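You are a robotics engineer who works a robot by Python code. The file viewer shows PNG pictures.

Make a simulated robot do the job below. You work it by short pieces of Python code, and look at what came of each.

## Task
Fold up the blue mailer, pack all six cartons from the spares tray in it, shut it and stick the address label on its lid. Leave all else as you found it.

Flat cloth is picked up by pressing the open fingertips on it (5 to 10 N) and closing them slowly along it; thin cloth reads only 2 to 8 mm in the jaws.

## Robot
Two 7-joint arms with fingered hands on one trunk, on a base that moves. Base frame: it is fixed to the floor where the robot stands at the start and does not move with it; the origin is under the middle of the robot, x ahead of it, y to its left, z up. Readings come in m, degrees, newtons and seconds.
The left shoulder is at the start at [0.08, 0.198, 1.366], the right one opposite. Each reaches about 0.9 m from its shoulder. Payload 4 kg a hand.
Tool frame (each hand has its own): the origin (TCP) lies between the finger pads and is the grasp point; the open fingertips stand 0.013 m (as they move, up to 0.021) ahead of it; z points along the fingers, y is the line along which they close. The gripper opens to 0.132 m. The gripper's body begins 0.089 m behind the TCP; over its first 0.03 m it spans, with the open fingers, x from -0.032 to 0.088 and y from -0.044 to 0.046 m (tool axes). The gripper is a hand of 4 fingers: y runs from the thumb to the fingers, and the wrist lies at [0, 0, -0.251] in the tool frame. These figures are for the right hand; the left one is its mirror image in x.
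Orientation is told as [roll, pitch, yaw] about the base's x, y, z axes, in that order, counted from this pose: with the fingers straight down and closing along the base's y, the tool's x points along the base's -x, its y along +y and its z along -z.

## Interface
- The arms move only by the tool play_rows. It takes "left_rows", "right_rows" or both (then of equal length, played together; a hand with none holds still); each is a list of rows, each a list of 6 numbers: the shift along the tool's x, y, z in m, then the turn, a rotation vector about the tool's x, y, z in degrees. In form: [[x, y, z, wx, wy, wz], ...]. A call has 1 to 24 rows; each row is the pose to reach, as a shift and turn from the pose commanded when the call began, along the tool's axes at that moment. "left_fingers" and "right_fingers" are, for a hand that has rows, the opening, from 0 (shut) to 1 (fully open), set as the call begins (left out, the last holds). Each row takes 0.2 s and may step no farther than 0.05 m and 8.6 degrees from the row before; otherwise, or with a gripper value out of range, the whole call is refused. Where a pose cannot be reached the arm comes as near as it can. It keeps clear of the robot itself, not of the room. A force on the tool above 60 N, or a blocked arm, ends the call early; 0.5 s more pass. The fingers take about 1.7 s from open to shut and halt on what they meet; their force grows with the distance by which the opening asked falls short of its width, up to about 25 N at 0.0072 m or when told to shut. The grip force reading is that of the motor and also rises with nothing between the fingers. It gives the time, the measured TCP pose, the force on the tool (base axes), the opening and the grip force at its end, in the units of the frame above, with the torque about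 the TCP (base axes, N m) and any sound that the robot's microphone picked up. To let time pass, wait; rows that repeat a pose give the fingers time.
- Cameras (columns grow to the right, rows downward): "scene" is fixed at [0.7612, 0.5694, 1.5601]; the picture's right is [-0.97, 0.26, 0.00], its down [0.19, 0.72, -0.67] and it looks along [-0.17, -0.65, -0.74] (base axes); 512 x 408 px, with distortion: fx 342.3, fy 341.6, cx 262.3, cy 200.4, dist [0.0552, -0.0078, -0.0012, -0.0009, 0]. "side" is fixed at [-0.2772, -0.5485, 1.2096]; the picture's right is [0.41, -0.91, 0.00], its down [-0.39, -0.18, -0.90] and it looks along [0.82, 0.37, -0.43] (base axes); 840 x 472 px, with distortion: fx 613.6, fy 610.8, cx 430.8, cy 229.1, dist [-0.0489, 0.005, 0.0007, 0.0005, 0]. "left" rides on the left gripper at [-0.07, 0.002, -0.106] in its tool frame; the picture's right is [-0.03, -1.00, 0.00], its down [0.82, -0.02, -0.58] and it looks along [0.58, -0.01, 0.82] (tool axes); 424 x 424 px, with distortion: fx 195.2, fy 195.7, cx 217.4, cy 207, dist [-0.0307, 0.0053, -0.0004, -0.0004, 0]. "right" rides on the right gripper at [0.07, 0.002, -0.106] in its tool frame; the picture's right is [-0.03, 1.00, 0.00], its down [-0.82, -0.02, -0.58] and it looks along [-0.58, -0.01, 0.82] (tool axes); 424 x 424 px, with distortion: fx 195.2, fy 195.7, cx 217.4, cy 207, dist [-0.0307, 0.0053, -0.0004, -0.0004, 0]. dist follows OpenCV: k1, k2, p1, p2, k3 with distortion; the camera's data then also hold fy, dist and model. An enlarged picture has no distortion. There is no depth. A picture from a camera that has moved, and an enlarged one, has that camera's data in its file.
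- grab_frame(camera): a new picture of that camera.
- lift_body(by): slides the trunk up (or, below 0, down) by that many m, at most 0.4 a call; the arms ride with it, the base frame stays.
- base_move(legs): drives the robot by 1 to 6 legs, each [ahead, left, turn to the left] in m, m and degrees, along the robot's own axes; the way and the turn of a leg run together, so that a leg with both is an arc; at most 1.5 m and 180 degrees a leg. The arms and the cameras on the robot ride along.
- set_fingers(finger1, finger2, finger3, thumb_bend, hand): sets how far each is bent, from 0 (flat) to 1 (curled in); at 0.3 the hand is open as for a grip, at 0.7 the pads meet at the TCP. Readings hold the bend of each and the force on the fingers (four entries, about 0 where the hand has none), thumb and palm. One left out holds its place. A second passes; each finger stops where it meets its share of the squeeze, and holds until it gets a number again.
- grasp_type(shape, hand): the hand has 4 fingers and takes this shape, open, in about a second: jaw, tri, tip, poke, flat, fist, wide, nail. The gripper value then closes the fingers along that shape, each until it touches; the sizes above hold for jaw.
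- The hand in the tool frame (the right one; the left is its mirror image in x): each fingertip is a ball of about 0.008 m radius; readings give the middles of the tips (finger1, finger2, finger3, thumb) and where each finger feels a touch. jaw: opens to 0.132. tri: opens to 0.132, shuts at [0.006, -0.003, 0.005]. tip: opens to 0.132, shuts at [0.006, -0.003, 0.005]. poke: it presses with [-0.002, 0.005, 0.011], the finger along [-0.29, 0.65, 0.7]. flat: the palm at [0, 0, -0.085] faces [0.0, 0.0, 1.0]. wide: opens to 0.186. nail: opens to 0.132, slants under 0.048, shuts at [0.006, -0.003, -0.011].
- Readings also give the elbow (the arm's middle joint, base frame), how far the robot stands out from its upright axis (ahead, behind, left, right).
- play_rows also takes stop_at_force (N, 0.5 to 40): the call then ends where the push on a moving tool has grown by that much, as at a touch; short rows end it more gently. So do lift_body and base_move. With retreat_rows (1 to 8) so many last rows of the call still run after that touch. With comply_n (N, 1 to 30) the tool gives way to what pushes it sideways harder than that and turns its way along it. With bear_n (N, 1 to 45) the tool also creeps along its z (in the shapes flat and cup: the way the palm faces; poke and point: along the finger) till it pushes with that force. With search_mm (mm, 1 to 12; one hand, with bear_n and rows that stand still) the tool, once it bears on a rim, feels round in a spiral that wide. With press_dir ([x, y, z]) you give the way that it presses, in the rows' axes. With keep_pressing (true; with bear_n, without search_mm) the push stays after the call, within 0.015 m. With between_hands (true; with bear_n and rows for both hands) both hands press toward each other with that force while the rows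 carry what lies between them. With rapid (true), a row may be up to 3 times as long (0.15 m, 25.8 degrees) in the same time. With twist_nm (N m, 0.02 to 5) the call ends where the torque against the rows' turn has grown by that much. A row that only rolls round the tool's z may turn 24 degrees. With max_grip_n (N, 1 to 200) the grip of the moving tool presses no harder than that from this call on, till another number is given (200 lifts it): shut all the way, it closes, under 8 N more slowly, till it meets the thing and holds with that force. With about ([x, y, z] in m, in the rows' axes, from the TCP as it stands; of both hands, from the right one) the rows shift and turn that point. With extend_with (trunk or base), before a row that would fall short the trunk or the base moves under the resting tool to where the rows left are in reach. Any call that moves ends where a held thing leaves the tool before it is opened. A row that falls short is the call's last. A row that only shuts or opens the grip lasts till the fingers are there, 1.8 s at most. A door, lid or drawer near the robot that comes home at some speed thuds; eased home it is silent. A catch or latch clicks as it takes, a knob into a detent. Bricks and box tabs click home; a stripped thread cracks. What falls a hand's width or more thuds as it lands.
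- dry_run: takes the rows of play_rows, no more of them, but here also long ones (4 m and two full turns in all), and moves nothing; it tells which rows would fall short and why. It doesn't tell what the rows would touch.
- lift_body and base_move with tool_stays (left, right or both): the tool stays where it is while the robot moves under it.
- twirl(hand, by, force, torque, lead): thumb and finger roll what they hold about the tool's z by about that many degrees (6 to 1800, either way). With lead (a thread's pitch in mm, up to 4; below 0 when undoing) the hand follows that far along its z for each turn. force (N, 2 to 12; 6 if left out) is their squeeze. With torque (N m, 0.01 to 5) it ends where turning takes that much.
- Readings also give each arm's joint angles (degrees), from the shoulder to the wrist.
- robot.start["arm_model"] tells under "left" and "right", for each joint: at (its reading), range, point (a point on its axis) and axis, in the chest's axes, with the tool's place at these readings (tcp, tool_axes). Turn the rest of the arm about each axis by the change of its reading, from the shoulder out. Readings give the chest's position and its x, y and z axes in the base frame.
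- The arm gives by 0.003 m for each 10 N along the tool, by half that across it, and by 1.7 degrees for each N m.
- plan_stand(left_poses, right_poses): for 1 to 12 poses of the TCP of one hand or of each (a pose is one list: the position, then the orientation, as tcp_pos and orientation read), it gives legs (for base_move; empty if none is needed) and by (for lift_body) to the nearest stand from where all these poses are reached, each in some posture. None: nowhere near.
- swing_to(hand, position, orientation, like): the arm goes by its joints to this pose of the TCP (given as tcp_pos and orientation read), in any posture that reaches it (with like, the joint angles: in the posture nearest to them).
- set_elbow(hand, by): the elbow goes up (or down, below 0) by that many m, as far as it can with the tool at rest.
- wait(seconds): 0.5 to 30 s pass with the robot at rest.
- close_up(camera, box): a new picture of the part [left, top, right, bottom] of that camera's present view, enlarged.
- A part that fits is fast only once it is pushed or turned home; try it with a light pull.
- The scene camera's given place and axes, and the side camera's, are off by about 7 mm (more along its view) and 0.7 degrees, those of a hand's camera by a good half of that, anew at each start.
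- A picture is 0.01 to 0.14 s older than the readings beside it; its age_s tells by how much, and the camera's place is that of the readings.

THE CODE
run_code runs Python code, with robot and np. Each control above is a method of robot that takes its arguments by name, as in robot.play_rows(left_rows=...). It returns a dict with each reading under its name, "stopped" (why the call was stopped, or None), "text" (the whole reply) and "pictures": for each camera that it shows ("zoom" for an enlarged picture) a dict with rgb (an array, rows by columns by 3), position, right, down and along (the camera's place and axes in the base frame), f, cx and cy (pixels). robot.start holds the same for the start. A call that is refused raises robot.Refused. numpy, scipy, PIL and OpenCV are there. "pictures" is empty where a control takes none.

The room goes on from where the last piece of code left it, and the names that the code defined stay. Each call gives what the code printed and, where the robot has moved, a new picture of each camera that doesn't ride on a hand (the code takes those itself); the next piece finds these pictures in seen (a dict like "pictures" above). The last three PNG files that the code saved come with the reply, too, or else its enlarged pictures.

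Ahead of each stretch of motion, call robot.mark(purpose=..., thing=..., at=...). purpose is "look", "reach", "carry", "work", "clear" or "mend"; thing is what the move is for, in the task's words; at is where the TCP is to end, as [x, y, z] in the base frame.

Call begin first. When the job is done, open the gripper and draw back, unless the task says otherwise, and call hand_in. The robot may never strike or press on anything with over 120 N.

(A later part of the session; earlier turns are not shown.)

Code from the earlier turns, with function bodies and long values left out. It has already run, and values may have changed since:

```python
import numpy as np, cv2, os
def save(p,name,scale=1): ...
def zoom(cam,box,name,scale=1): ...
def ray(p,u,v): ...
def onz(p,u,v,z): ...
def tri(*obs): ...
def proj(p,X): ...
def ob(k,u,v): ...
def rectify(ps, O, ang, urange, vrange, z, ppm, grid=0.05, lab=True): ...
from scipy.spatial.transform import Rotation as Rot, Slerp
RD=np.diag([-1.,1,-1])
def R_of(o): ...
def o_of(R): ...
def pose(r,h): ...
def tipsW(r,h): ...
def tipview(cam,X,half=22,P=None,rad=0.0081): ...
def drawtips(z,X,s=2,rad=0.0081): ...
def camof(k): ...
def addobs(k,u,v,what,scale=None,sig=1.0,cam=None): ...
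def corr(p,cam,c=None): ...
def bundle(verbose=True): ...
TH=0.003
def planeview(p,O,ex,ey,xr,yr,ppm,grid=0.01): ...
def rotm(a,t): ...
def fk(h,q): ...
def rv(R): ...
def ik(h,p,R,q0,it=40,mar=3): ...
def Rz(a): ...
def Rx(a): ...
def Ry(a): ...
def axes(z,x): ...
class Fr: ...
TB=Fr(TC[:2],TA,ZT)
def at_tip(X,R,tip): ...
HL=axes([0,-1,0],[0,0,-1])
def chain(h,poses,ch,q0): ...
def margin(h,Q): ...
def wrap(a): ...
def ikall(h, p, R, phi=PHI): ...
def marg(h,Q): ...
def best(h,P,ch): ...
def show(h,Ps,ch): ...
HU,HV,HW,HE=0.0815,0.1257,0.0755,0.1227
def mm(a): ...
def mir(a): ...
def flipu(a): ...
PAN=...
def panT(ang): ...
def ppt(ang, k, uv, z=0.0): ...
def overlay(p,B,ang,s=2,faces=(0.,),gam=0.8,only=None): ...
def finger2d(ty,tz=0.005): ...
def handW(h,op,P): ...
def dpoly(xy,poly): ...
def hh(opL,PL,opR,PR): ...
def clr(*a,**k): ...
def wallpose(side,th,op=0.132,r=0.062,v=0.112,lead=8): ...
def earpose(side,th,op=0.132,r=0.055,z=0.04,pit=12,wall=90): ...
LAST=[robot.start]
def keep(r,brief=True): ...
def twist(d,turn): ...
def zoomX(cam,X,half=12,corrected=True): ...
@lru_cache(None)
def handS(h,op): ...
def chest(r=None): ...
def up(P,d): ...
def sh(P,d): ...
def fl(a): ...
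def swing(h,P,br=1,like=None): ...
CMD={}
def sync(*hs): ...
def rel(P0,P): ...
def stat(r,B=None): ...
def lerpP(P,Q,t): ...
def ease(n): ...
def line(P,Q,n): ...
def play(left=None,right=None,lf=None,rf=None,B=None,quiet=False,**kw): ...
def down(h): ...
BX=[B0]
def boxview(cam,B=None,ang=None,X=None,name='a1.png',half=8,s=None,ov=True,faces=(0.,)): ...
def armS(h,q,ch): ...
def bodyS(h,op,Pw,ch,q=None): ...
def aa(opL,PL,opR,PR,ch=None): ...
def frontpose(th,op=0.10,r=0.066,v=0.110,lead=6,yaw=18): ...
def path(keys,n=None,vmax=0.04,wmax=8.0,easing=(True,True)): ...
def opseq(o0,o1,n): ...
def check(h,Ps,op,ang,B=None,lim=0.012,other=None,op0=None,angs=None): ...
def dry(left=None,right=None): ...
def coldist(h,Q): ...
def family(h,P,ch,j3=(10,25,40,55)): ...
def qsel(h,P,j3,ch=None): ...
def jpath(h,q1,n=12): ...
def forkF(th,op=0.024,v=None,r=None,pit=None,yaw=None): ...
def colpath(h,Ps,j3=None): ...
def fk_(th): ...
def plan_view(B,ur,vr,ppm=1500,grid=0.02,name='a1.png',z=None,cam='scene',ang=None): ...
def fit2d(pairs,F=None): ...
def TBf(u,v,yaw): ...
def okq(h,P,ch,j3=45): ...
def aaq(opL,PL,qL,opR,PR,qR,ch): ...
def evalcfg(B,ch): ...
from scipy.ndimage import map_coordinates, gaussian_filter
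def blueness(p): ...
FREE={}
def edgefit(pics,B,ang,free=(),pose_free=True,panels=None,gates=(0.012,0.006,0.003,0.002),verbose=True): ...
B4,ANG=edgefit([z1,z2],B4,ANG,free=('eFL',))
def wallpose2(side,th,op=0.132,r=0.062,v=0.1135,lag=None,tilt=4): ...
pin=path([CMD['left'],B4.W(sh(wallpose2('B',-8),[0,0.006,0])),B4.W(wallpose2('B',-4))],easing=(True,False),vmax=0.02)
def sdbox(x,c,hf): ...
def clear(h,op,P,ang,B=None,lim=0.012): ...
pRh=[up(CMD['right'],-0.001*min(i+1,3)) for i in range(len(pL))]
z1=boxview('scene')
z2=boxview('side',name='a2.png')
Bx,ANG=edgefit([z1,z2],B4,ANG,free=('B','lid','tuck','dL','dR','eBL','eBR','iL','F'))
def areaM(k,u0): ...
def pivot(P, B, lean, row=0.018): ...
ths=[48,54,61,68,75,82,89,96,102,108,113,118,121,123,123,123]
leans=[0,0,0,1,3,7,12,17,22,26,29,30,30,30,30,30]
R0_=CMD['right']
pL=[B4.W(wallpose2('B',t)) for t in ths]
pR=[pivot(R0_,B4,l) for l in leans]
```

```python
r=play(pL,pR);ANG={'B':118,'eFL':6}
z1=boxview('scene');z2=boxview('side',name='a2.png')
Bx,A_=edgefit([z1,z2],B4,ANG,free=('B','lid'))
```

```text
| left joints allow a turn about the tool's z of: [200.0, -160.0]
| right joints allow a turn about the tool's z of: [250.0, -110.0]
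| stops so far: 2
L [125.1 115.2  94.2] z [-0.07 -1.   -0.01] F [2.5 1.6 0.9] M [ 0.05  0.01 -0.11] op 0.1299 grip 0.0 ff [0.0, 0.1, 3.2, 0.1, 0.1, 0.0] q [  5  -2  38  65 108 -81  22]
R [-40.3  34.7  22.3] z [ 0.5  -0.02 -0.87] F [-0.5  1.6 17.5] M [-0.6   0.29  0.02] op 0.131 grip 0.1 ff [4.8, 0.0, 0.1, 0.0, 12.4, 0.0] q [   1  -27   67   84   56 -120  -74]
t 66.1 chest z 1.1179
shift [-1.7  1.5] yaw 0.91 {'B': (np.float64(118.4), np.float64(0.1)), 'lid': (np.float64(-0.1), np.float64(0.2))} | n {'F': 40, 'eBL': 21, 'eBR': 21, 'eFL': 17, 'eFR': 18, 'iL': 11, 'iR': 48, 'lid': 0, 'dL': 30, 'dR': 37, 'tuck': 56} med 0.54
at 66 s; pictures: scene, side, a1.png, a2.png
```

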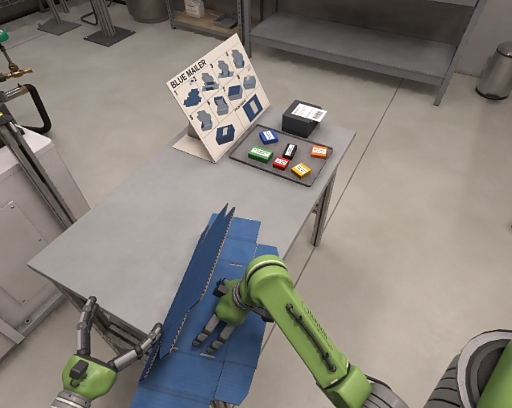

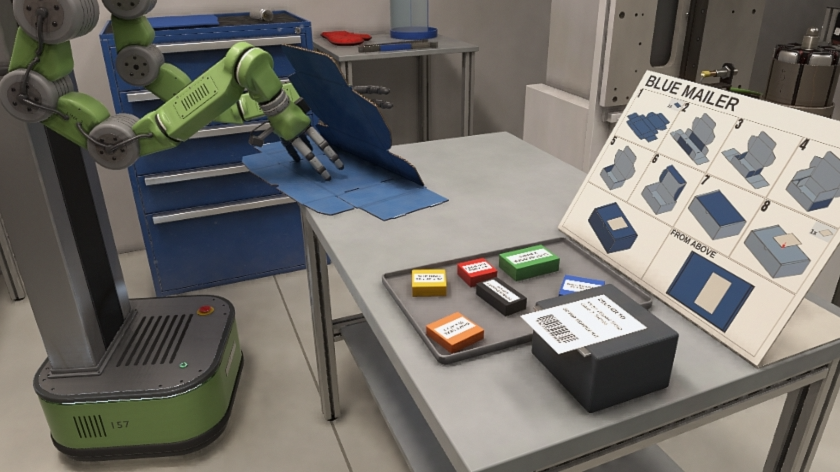

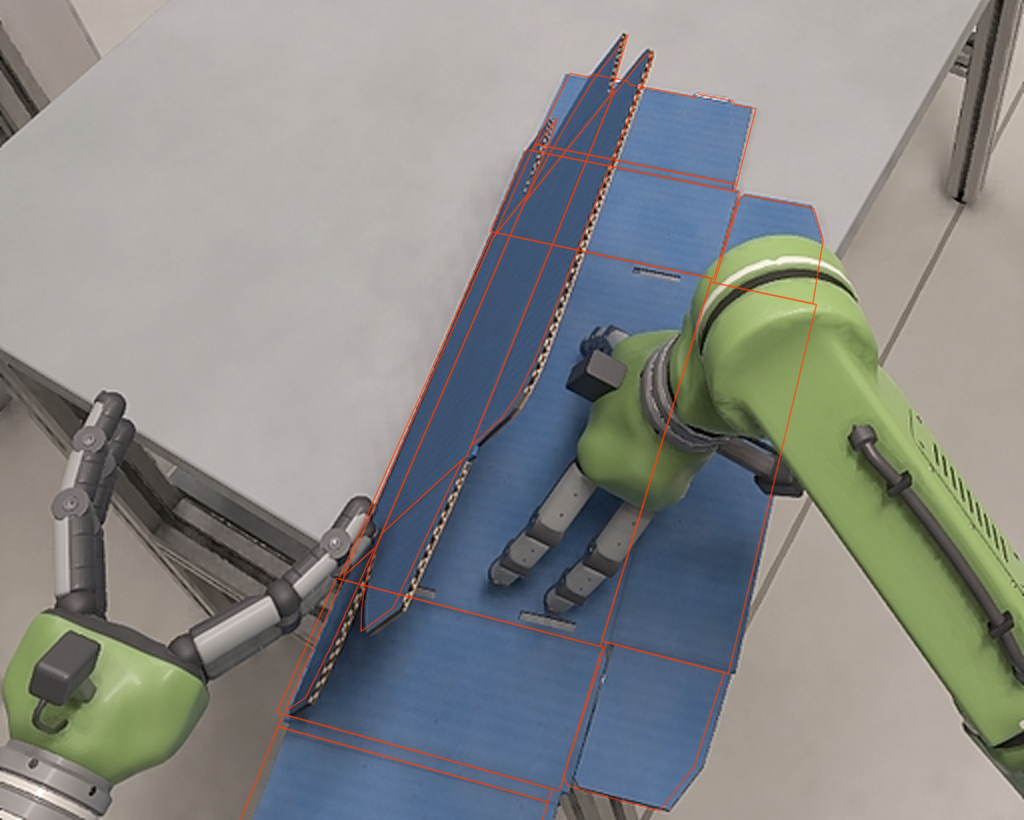

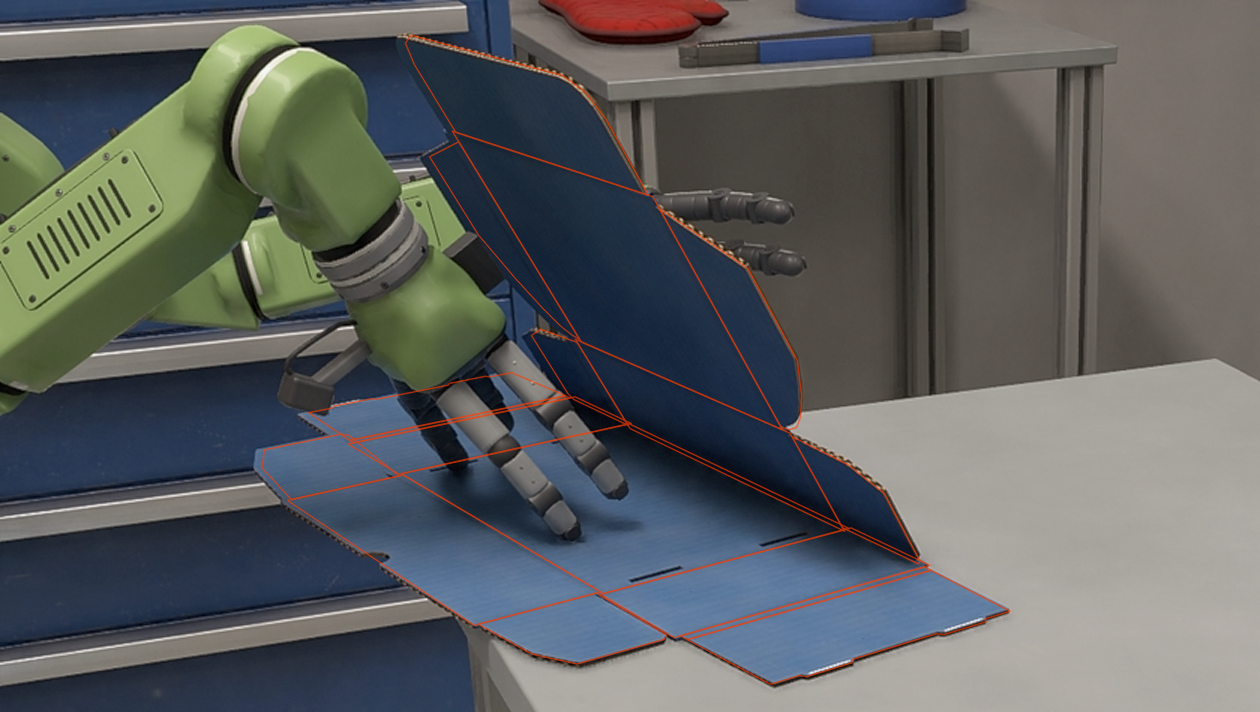

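```python
B4=Bx;BX[0]=B4
pL=[B4.W(wallpose2('B',t)) for t in [120,114,106,98,90,83,77,74]]
robot.mark(purpose='clear',thing='blue mailer: let the back wall spring back',at=fl(pL[-1][0]))
r=play(pL)
def findang(pics,B,ang,k,cands,panels):
    sc=[]
    for c in cands:
        a=dict(ang);a[k]=c;T=panT(a);tot=0
        for p in pics:
            for kk in panels:
                R,t=T[kk];E=FREE[kk]
                for off,sg in ((-0.003,1),(0.004,-1)):
                    q=proj(p,B.w(np.c_[E[:,:2]+off*E[:,2:],np.full(len(E),-TH/2)]@R.T+t));tot+=sg*map_coordinates(blueness(p),[q[:,1],q[:,0]],order=1).sum()
        sc.append(tot)
    return float(cands[int(np.argmax(sc))])
ANG['B']=85;z1=boxview('scene',half=20);z2=boxview('side',name='a2.png',half=25)
ANG['B']=findang([z1,z2],B4,ANG,'B',np.arange(55,120,1.),['tuck','dL','dR'])
B4,ANG=edgefit([z1,z2],B4,ANG,free=('B','lid'));BX[0]=B4
save(overlay(z1,B4,ANG,2),'a1.png');save(overlay(z2,B4,ANG,1.5),'a2.png')
```

```text
| left joints allow a turn about the tool's z of: [220.0, -140.0]
| stops so far: 2
L [182.6 114.4  40.4] z [-0.06 -1.    0.03] F [-1.   0.2 -0.5] M [-0.01 -0.    0.  ] op 0.1295 grip 0.0 ff [0.1, 0.1, 0.1, 0.0, 0.0, 0.1] q [  8  11  30  45 117 -83  45]
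R [-38.1  33.4  22.3] z [ 0.5  -0.03 -0.87] F [-0.5  2.9 17.7] M [-0.67  0.28 -0.07] op 0.1311 grip 0.0 ff [3.8, 0.0, 0.0, 0.0, 13.1, 0.0] q [   1  -27   66   84   55 -120  -74]
t 68.2 chest z 1.1178
shift [-0.1  0. ] yaw 0.07 {'B': (np.float64(75.6), np.float64(0.1)), 'lid': (np.float64(-0.5), np.float64(0.2))} | n {'F': 39, 'eBL': 24, 'eBR': 28, 'eFL': 16, 'eFR': 18, 'iL': 9, 'iR': 45, 'lid': 3, 'dL': 42, 'dR': 39, 'tuck': 65} med 0.46
at 68 s; pictures: scene, side, a1.png, a2.png
```

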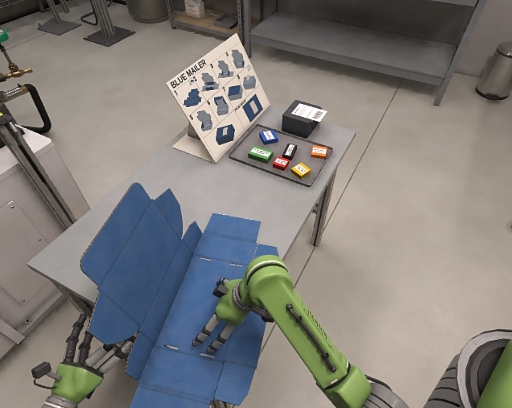

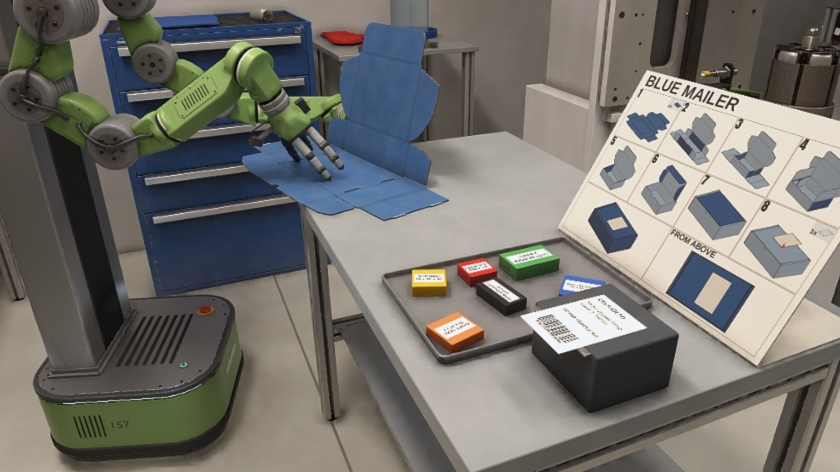

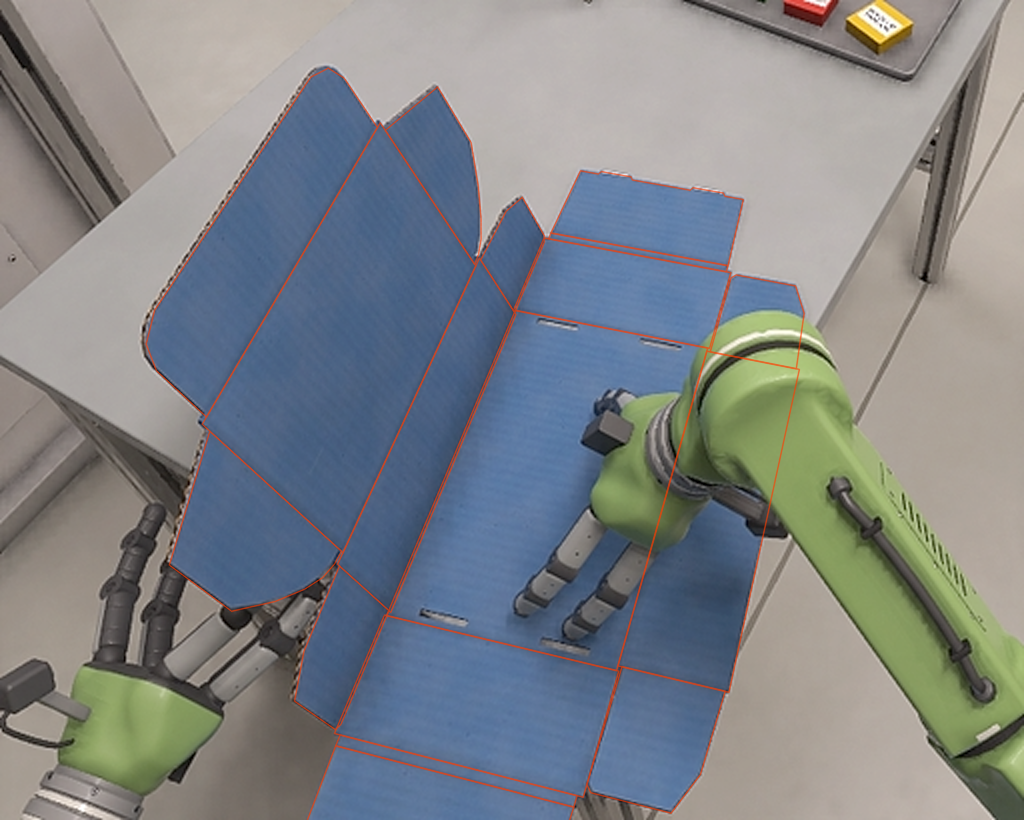

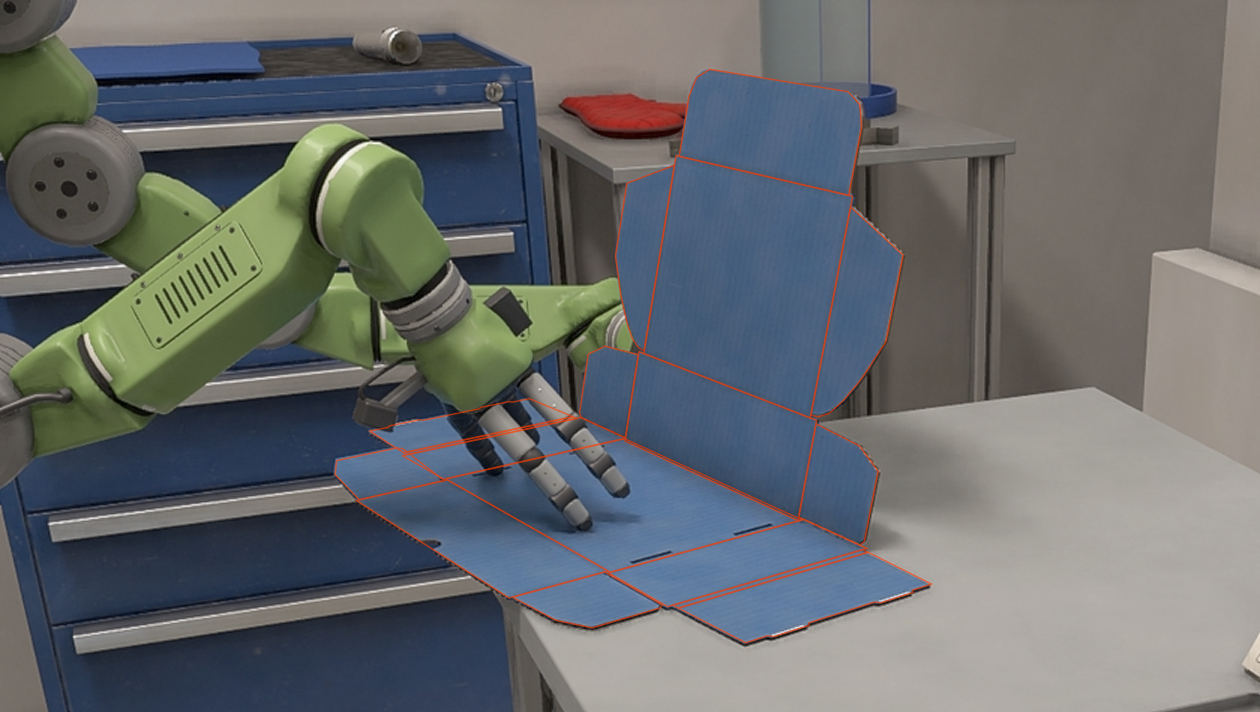

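```python
ths=[77,84,92,100,108,115,121,126,129.5,131,131]
R0_=CMD['right'];pL=[B4.W(wallpose2('B',t)) for t in ths];pR=[pivot(R0_,B4,l) for l in [0,0.5,1.5,3,4.5,5.5,6,6,6,6,6]]
print(colpath('right',pR[-1:],67),clr('right',.132,B4.L(pR[-1]),{'B':129},B4,0.03))
robot.mark(purpose='work',thing='blue mailer: crease the back wall',at=fl(pL[-1][0]))
r=play(pL,pR);ANG['B']=128;ANG['lid']=0
z1=boxview('scene');z2=boxview('side',name='a2.png')
B4,ANG=edgefit([z1,z2],B4,ANG,free=('B','lid'));BX[0]=B4
```

```text
[85] {'base': (-6.4, 'f+1-1.3'), 'F': (13.9, 'f+1-1.2'), 'eFL': (28.9, 'f+1+1.2'), 'oL': (11.8, 'f+1+1.3'), 'lid': (16.8, 'block'), 'tuck': (22.4, 'block'), 'table': (-3.4, 'f+1-1.3')}
| left joints allow a turn about the tool's z of: [190.0, -170.0]
| right joints allow a turn about the tool's z of: [30.0, -100.0]
| stops so far: 2
L [114.2 114.   93.5] z [-0.06 -1.   -0.02] F [ 3.6 -2.3  1.6] M [-0.09 -0.05  0.11] op 0.1295 grip 0.1 ff [0.0, 0.1, 4.0, 0.1, 0.1, 0.1] q [  5  -6  38  70 106 -79  18]
R [-41.3  31.8  23.2] z [ 0.59 -0.03 -0.81] F [ 0.4  2.7 18.6] M [-0.57  0.27 -0.06] op 0.1314 grip 0.0 ff [5.6, 0.0, 0.1, 0.0, 13.5, 0.1] q [   3  -30   63   90   55 -112  -80]
t 70.9 chest z 1.1179
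shift [ 0.1 -0.3] yaw -0.07 {'B': (np.float64(127.5), np.float64(0.1)), 'lid': (np.float64(-0.1), np.float64(0.2))} | n {'F': 40, 'eBL': 19, 'eBR': 23, 'eFL': 20, 'eFR': 21, 'iL': 9, 'iR': 49, 'lid': 1, 'dL': 23, 'dR': 34, 'tuck': 60} med 0.44
at 71 s; pictures: scene, side, a1.png, a2.png
```

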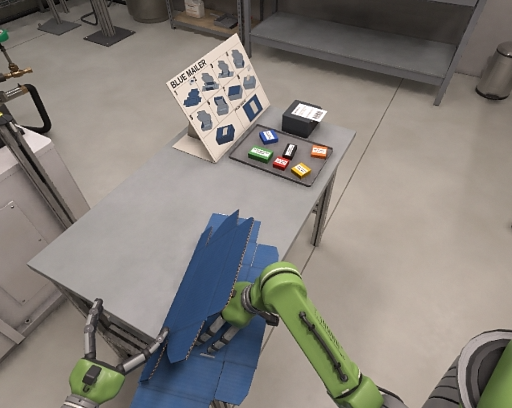

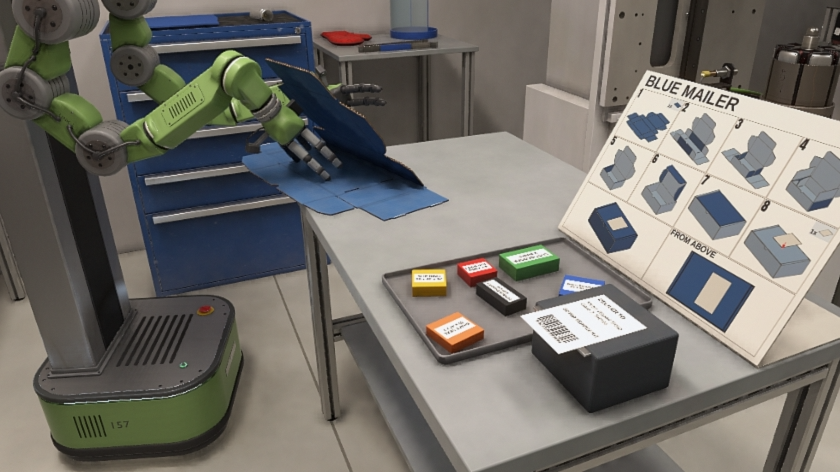

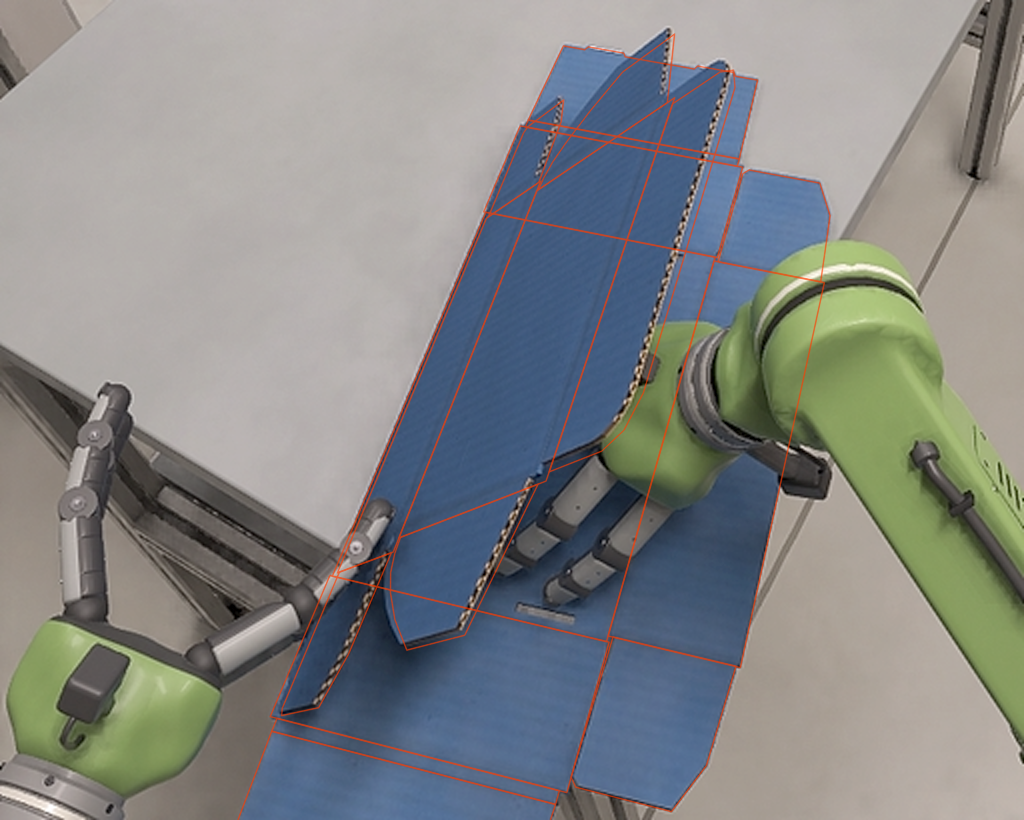

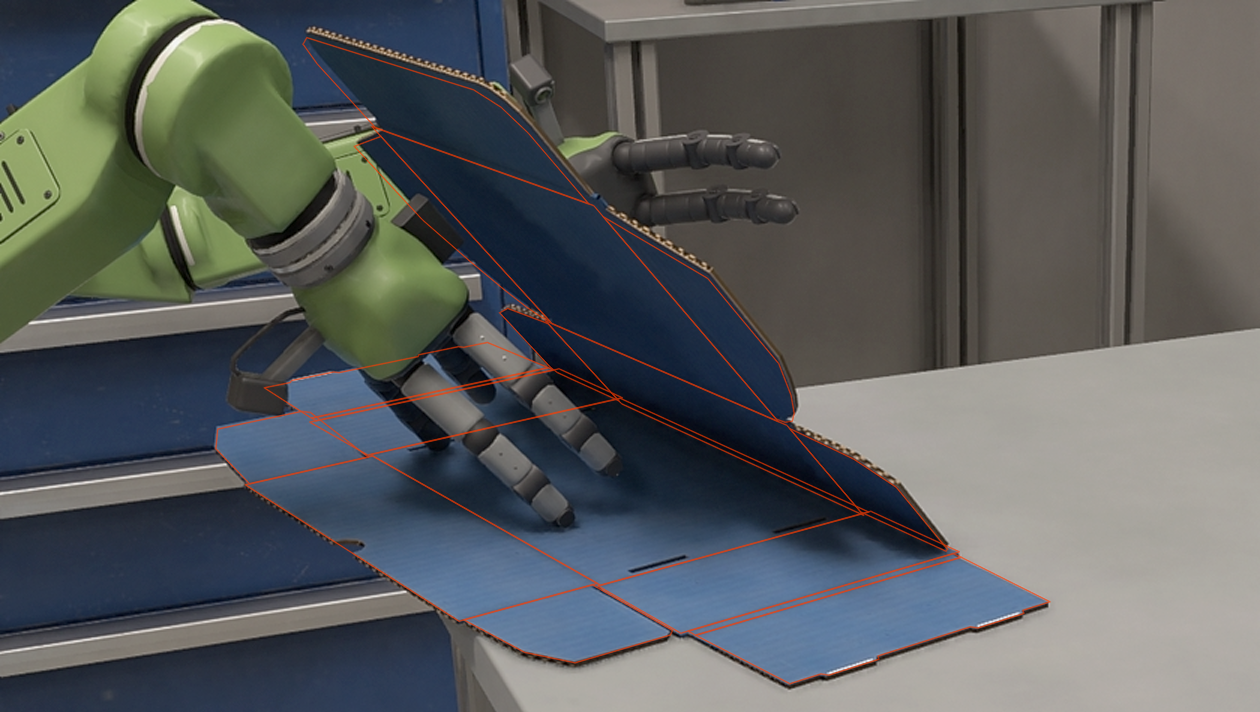

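```python
pL=[B4.W(wallpose2('B',t,v=v)) for t,v in zip([128,122,114,106,98,91,85,81,79],[.1135]*6+[.118,.126,.132])]
robot.mark(purpose='clear',thing='blue mailer: let the back wall spring back',at=fl(pL[-1][0]))
r=play(pL)
def measure(free,search=None,cams=('scene','side'),half=15,show=True,pose_free=True,X=None,panels=None):
    global B4,ANG
    zs=[boxview(c,half=half,X=X,name='tmp.png') for c in cams]
    for k,(lo,hi,pan) in (search or {}).items(): ANG[k]=findang(zs,BX[0],ANG,k,np.arange(lo,hi,1.),pan)
    BX[0],ANG=edgefit(zs,BX[0],ANG,free=free,pose_free=pose_free,panels=panels);B4=BX[0]
    os.remove('tmp.png')
    if show:
        for i,z in enumerate(zs): save(overlay(z,BX[0],ANG,z['s']),'a%d.png'%(i+1))
    return zs
ANG['B']=85;zs=measure(('B','lid'),{'B':(70,100,['tuck','dL','dR'])},show=False)
```

```text
| left joints allow a turn about the tool's z of: [220.0, -140.0]
| stops so far: 2
L [179.5 132.8  47.4] z [-0.07 -1.    0.03] F [-1.3  0.  -0.3] M [-0.    0.02 -0.01] op 0.1297 grip 0.1 ff [0.0, 0.0, 0.0, 0.0, 0.1, 0.1] q [ 10   8  32  49 117 -85  44]
R [-41.2  31.8  23.3] z [ 0.59 -0.03 -0.81] F [ 0.7  1.1 19.1] M [-0.48  0.27  0.1 ] op 0.1314 grip 0.1 ff [5.9, 0.0, 0.0, 0.0, 13.0, 0.0] q [   3  -30   63   90   55 -112  -80]
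t 73.9 chest z 1.1179
shift [-0.2  0.6] yaw 0.1 {'B': (np.float64(88.1), np.float64(0.1)), 'lid': (np.float64(-0.3), np.float64(0.2))} | n {'F': 38, 'eBL': 25, 'eBR': 30, 'eFL': 19, 'eFR': 19, 'iL': 7, 'iR': 47, 'lid': 2, 'dL': 36, 'dR': 45, 'tuck': 73} med 0.41
at 74 s; pictures: scene, side, 144_zoom.png, 145_zoom.png
```

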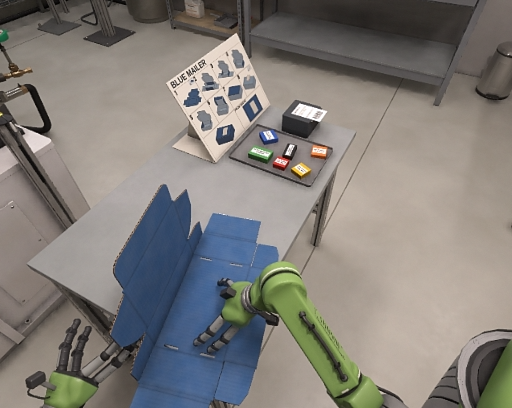

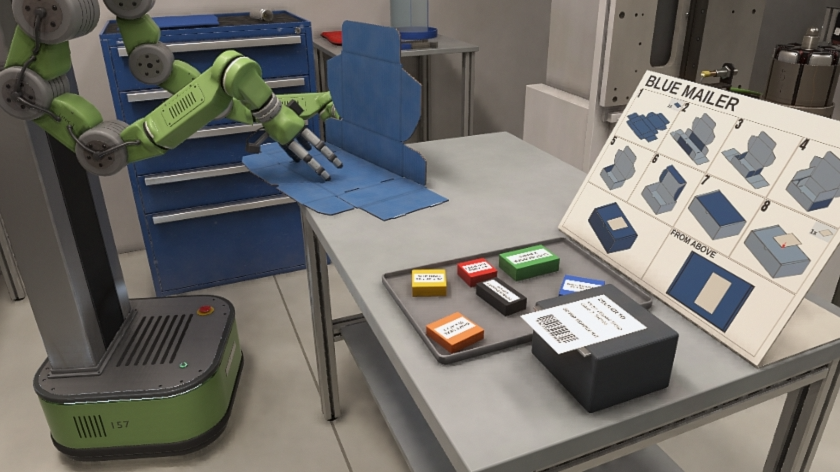

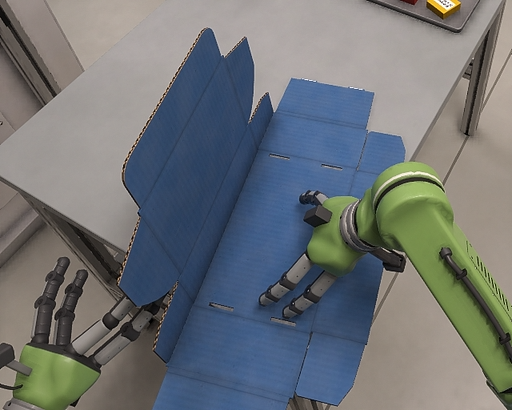

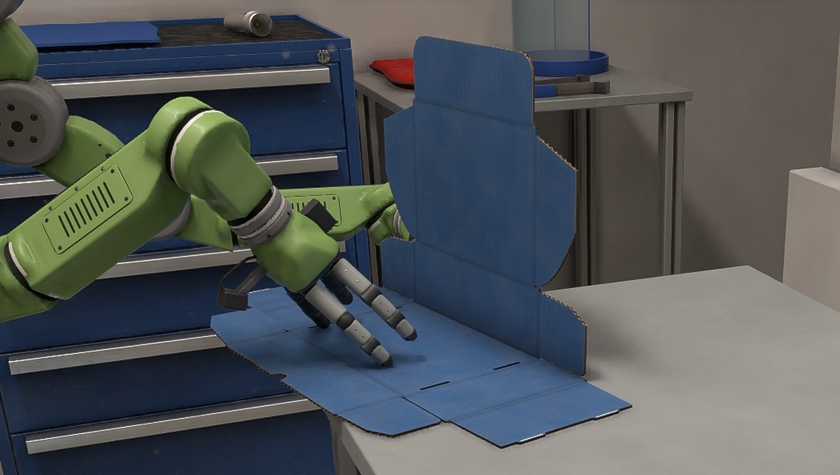

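```python
def earpose(h,side,th,op=0.132,r=0.055,z=0.04,pit=12,wall=88,R=None):
    sg=1 if side=='B' else -1;sv=1 if h=='left' else -1;ty=op/2+0.008;k='e'+side+('L' if h=='left' else 'R')
    if R is None: R=Rx(pit)@HL if h=='left' else Rx(-pit)@axes([0,1,0],[0,0,1])
    a={side:wall,k:th};n=panT(a)[k][0][:,2]
    X=ppt(a,k,[sg*(HU+z),sv*(HE+r)],-TH-0.0088)[0]
    y=-sg*ty*np.sign(R[0,1])
    return at_tip(X+n*-abs(R[:,0]@n)*0.018,R,[0,y,0.005])
sync('right');B=BX[0]
PRs=at_tip([0.006,-0.04,0.008],RD,[0,0,0.005]);cr=B.L(CMD['right'])
kR=[cr,up(lerpP(cr,PRs,0.15),0.012),up(lerpP(cr,PRs,0.9),0.012),up(PRs,0.001)]
pR=path([B.W(k) for k in kR]);pR+=[B.W(up(PRs,-0.003)),B.W(up(PRs,-0.0065))]
E0=earpose('left','B',-6)
pL=path([CMD['left'],B.W(sh(E0,[0.004,-0.01,0])),B.W(E0)],len(pR))
check('right',pR,0.132,ANG,B,0.03,(0.132,pL));check('left',pL,0.132,ANG,B,0.03)
for th in (0,30,60,90,110,130):
    P=earpose('left','B',th);print(th,clr('left',.132,P,dict(ANG,eBL=th),B,0.015),family('left',B.W(P),chest(),(35,)),aa(.132,B.W(P),.132,B.W(PRs)))
dry(pL,pR)
```

```text
right 9 rows; step [0.017 7.101] margin 22 (6, array([  -2.,   16.,   67.,   24.,   51., -136.,  -69.])) 
   clear {'base': (-6.7, 'f+1+1.3', 8), 'F': (24.5, 'f+1-1.2', 0), 'oL': (22.0, 'f+1+1.3', 0), 'table': (-3.7, 'f+1+1.3', 8), 'oR': (3.6, 'f+1-1.3', 8), 'lid': (21.8, 'block', 8)} 
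   arms (107, 'f+1-1.3', 'f-1+1.3', 2)
left 9 rows; step [0.012 3.865] margin 44 (1, array([ 10.,   6.,  38.,  46., 114., -85.,  41.])) 
   clear {'B': (13.6, 'f+1-1.3', 0), 'eBL': (6.0, 'f-1-1.3', 8), 'lid': (23.8, 'f+1-1.3', 0), 'dL': (20.7, 'f-1-1.3', 3), 'oL': (17.7, 'f+1-1.3', 8), 'sL': (23.4, 'f+1-1.2', 8), 'iL': (24.4, 'f+1-1.1', 8)} 
   arms (999,)
0 {'eBL': (0.7, 'f-1-1.3'), 'oL': (15.0, 'f+1-1.3')} J3=36 J2=-3 m=48 col=154 (142, 'f-1-1.3', 'f-1+1.1')
30 {'eBL': (0.7, 'f-1-1.3'), 'oL': (13.2, 'f+1-1.3')} J3=35 J2=-7 m=47 col=141 (131, 'f-1-1.3', 'f-1+1.1')
60 {'eBL': (0.7, 'f-1-1.3'), 'oL': (14.1, 'f+1-1.3')} J3=35 J2=-10 m=48 col=133 (112, 'f-1-1.3', 'f-1+1.1')
90 {'eBL': (0.6, 'f-1-1.3'), 'oL': (14.6, 'f+1-1.3')} J3=36 J2=-11 m=48 col=131 (87, 'f-1-1.3', 'f-1+1.1')
110 {'base': (14.6, 'f+1-1.3'), 'eBL': (0.6, 'f-1-1.3')} J3=35 J2=-9 m=47 col=138 (67, 'f-1-1.3', 'f-1+1.1')
130 {'base': (14.4, 'f+1-1.3'), 'eBL': (0.6, 'f-1-1.3'), 'dL': (7.4, 'cam')} J3=35 J2=-7 m=48 col=145 (49, 'f-1-1.3', 'f-1+1.1')
DRY: every row is in reach
left fingertips at the last pose, as now bent (base frame): [[1.093, 0.199, 0.817], [1.096, 0.205, 0.782], [0.964, 0.273, 0.781], [0.961, 0.266, 0.817]]
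right fingertips at the last pose, as now bent (base frame): [[0.798, 0.195, 0.753], [0.83, 0.179, 0.752], [0.763, 0.047, 0.749], [0.729, 0.063, 0.749]]
at 74 s; pictures: scene, side
```

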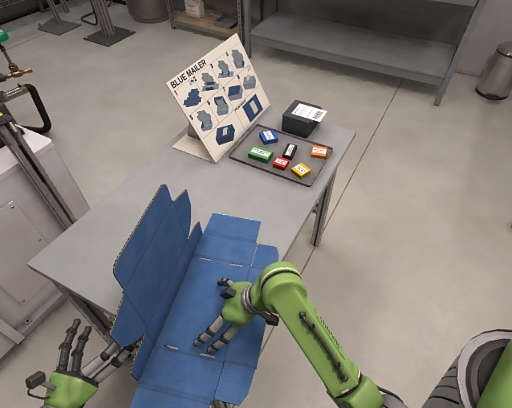

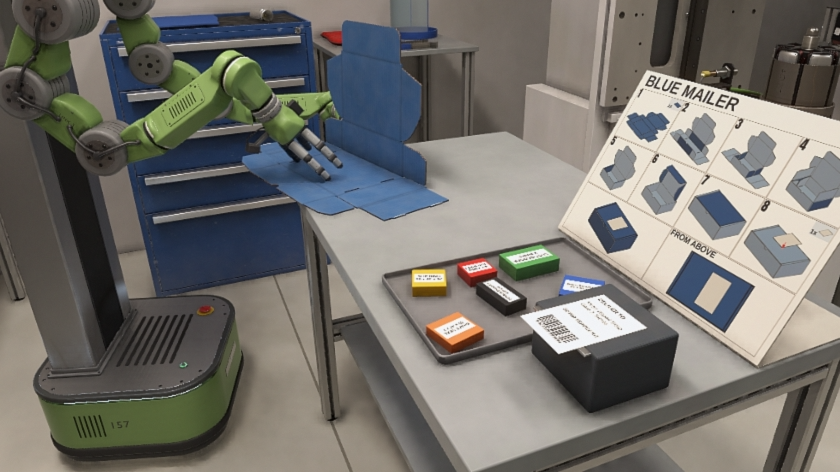

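```python
import re,json
def drytips(h,row):
    t=robot.dry_run(**{h+'_rows':[row]})['text']
    return np.array(json.loads(re.search(h+r' fingertips at the last pose[^:]*: (\[\[.*?\]\])',t).group(1)))
def truecmd(h):
    tt=np.array(LAST[0][h+'_fingertips']);A=[];Bq=[]
    for d in ([0,0,0],[.4,0,0],[-.4,0,0],[0,.4,0],[0,-.4,0],[0,0,.4],[0,0,-.4]):
        A.append(tt+d);Bq.append(drytips(h,d+[0,0,0]))
    A=np.vstack(A);Bq=np.vstack(Bq);R=Rot.align_vectors(Bq-Bq.mean(0),A-A.mean(0))[0].as_matrix();p=Bq.mean(0)-R@A.mean(0)
    e=np.abs(A@R.T+p-Bq).max()
    if e>0.002: print('truecmd residual',e)
    return p,R
for h in ('left','right'):
    P=truecmd(h);M=pose(LAST[0],h);print(h,(P[0]-M[0])*1000,np.degrees(rv(P[1]@M[1].T)),'| vs my CMD',(P[0]-CMD[h][0])*1000,np.degrees(rv(P[1]@CMD[h][1].T)))
```

```text
left [-0.5506 -0.7848  0.0627] [-0.0533  0.0726  0.2517] | vs my CMD [-0.0147  0.0811 -0.4425] [-0.1733  0.0715  0.0429]
right [ -0.3551   0.8036 -10.4009] [ 1.5221 -0.2691 -0.1047] | vs my CMD [ -0.3551   0.8036 -10.4009] [ 1.5221 -0.2691 -0.1047]
at 74 s; pictures: scene, side
```

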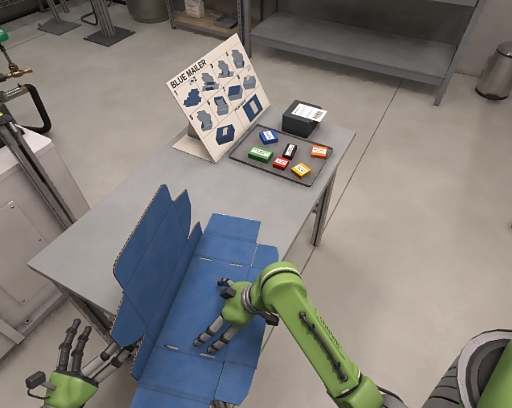

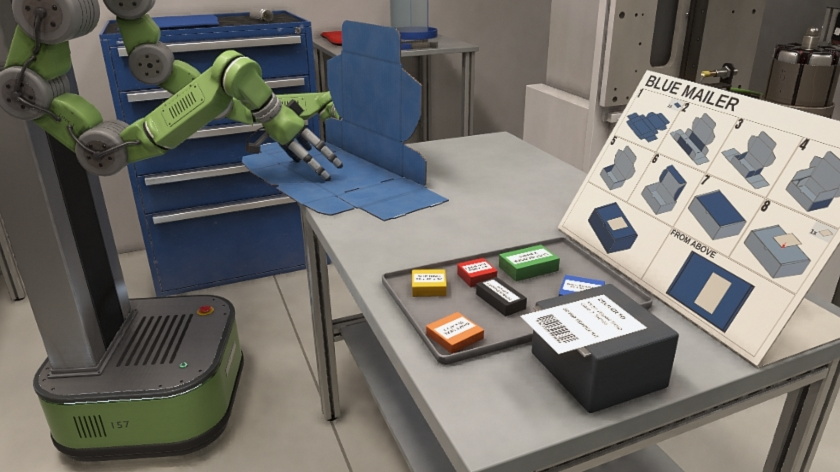

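```python
def sync(*hs):
    for h in hs or ('left','right'): CMD[h]=truecmd(h)
def play(left=None,right=None,lf=None,rf=None,B=None,quiet=False,**kw):
    a={};n=max(len(left or []),len(right or []))
    for h,Ps,f in (('left',left,lf),('right',right,rf)):
        if Ps:
            Ps=list(Ps)+[Ps[-1]]*(n-len(Ps));a[h+'_rows']=[rel(CMD[h],P) for P in Ps]
            if f is not None: a[h+'_fingers']=float(np.clip(f/0.132,0,1))
    r=keep(robot.play_rows(**a,**kw));sync()
    if not quiet: stat(r,B or BX[0])
    return r
def keep(r):
    LAST[0]=r
    if r.get('stopped'): print('STOPPED:',r['stopped'])
    for ln in r['text'].split('\n'):
        if not any(ln.startswith(k) for k in ('left_','right_','time_s','trunk','robot x','stands','chest','stops so far','left joints allow','right joints allow')): print('|',ln)
    return r
sync();B=BX[0];cr=B.L(pose(LAST[0],'right'))
kR=[CMD['right']]+[B.W(k) for k in [up(cr,0.008),up(lerpP(cr,PRs,0.85),0.012),up(PRs,0.002)]]
pR=path(kR);pR+=[B.W(up(PRs,-0.004)),B.W(up(PRs,-0.008))]
pL=path([CMD['left'],B.W(sh(E0,[0.004,-0.01,0])),B.W(E0)],len(pR))
ths=[3,15,29,44,59,74,89,103,115,124,129,131]
pL2=[B.W(earpose('left','B',t)) for t in ths]
robot.mark(purpose='work',thing='blue mailer: fold the back-left ear in',at=fl(pL2[-1][0]))
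print(len(pL),len(pL2))
r=play(pL+pL2,pR);ANG['eBL']=127
zs=measure(('B','eBL'),{'eBL':(100,140,['eBL'])})
```

```text
9 12
L [106.4 101.9  40.5] z [-0.   -0.98 -0.21] F [-0.5  0.4  0.1] M [-0.04  0.03 -0.07] op 0.1314 grip 0.1 ff [0.0, 0.0, 0.0, 0.0, 1.1, 0.0] q [  1 -10  42  69  91 -74  40]
R [  8.3 -40.   12.5] z [ 0. -0. -1.] F [-0.5  0.3 13.6] M [ 0.05  0.01 -0.06] op 0.132 grip 0.0 ff [3.0, 4.4, 2.5, 0.1, 4.1, 0.0] q [  -2   17   60   34   56 -143  -64]
t 78.6 chest z 1.1167
shift [-0.3 -0.7] yaw -0.05 {'B': (np.float64(89.8), np.float64(0.0)), 'eBL': (np.float64(128.8), np.float64(0.4))} | n {'F': 42, 'eBL': 10, 'eBR': 15, 'eFL': 18, 'eFR': 24, 'iL': 6, 'iR': 41, 'lid': 0, 'dL': 27, 'dR': 31, 'tuck': 66} med 0.38
at 79 s; pictures: scene, side, a1.png, a2.png
```

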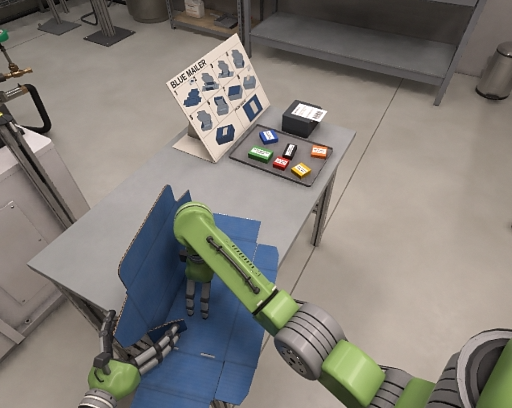

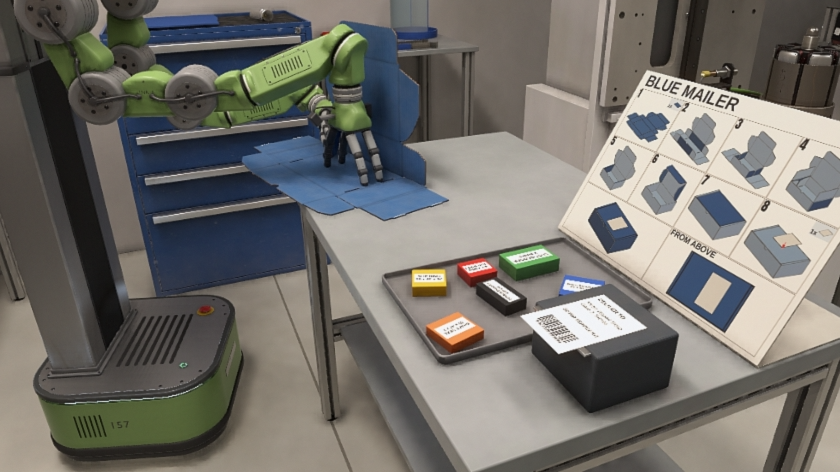

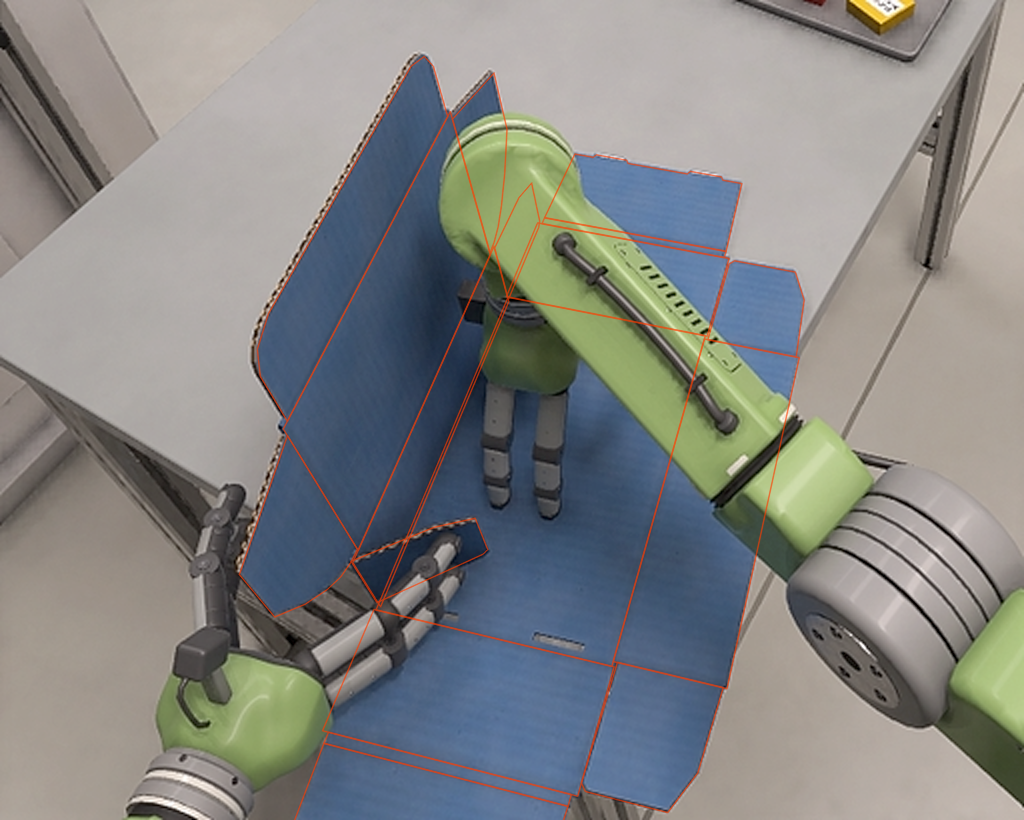

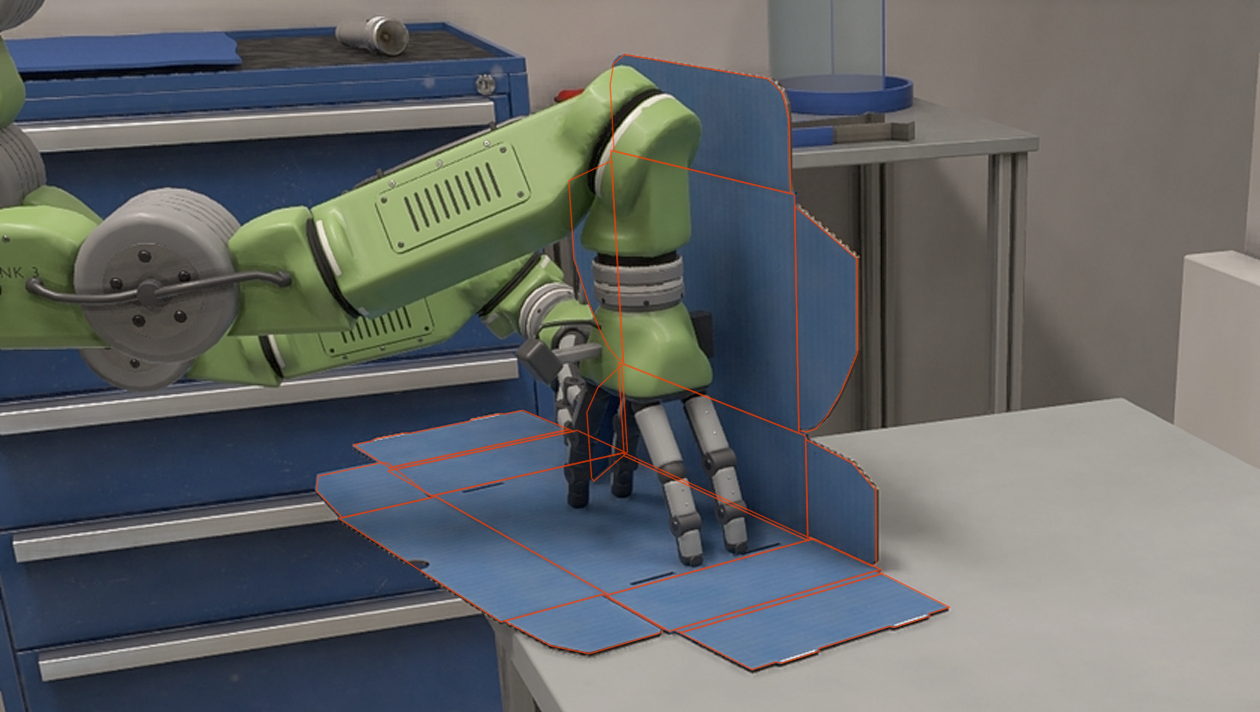

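```python
B=BX[0];ANG.update(eBL=90,B=88.5)
def fpose(th,v=0.105,lag=None): return wallpose2('F',th,v=v,lag=np.interp(th,[0,60,90,135],[0,8,20,48]) if lag is None else lag,tilt=np.interp(th,[0,90],[2,-2]))
cl=B.L(CMD['left'])
def rollpose(X,roll): return at_tip(X,Ry(-(90-roll))@Rx(4)@HL,[0.018,0.074,0.005])
kL=[cl,earpose('left','B',95),sh(earpose('left','B',70),[-0.02,0.03,0.008]),rollpose([-0.02,0.225,0.035],90),rollpose([-0.125,0.225,0.02],70),rollpose([-0.143,0.222,-0.022],22),sh(fpose(-10),[0,0.06,0]),fpose(-8)]
pL=path([B.W(k) for k in kL],vmax=0.046)
check('left',pL,0.132,ANG,B,0.03,(0.132,CMD['right']));print(colpath('left',pL,40))
print([qsel('left',P,35)[4:].round().tolist() for P in pL[::3]])
ths=[-2,4,10,17,24,31,38,45,52,59,66,73,80,87,94,101,108,115,121,125.5,128.5,129.5]
pF=[B.W(fpose(t)) for t in ths];CMDs=CMD['left'];CMD['left']=pL[-1]
check('left',pF,0.132,None,B,0.02,(0.132,CMD['right']),angs=[dict(ANG,F=max(0,t)) for t in ths]);CMD['left']=CMDs;print(colpath('left',pF,35));dry(pL[:24])
```

```text
left 23 rows; step [0.045 7.871] margin 9 (14, array([ -42.,  -50.,   18.,  100.,  155.,  -26., -113.])) 
   clear {'base': (14.4, 'f+1-1.3', 0), 'eBL': (-8.6, 'f-1-1.2', 0), 'oL': (15.4, 'f+1-1.2', 0), 'sL': (23.6, 'f+1-1.3', 2), 'iL': (20.5, 'block', 1), 'dL': (20.8, 'cam', 0), 'table': (17.4, 'f+1-1.3', 0), 'eFL': (10.2, 'f+1+1.3', 21), 'F': (9.3, 'f+1+1.3', 22)} 
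   arms (68, 'f-1-1.3', 'f-1+1.1', 0)
[133, 121, 107, 86, 67, 55, 58, 82, 127, 167, 174, 177, 178, 176, 171, 166, 158, 148, 138, 127, 130, 138, 141]
[[91.0, -77.0, 43.0], [101.0, -91.0, 48.0], [103.0, -73.0, 29.0], [116.0, -21.0, -36.0], [152.0, -21.0, -95.0], [159.0, -33.0, -121.0], [146.0, -45.0, -128.0], [144.0, -41.0, -136.0]]
left 22 rows; step [0.013 6.075] margin 20 (2, array([ -42.,  -32.,   23.,   83.,  144.,  -27., -124.])) 
   clear {'F': (0.5, 'f+1+1.2', 17), 'eFL': (0.6, 'f+1+1.2', 18)} 
   arms (69, 'f-1-1.3', 'arm2', 20)
[145, 147, 149, 153, 156, 159, 161, 162, 162, 161, 159, 156, 152, 148, 144, 140, 137, 134, 131, 130, 128, 128]
DRY: left hand would fall short: row 7, 8, 9, 10, 11, 12, 13, 14, 15, 16, 17, 18, 19, 20, 21, 22, 23 (row 7: the arm would meet the robot's body; short by 0.045 m and 2.0 degrees; another posture of the arm reaches the last pose; with extend_with the robot looks for a place from which the rows are in reach)
left fingertips at the last pose, as now bent (base frame): [[0.684, 0.332, 0.736], [0.716, 0.316, 0.741], [0.731, 0.301, 0.596], [0.699, 0.318, 0.589]]
at 79 s; pictures: scene, side
```

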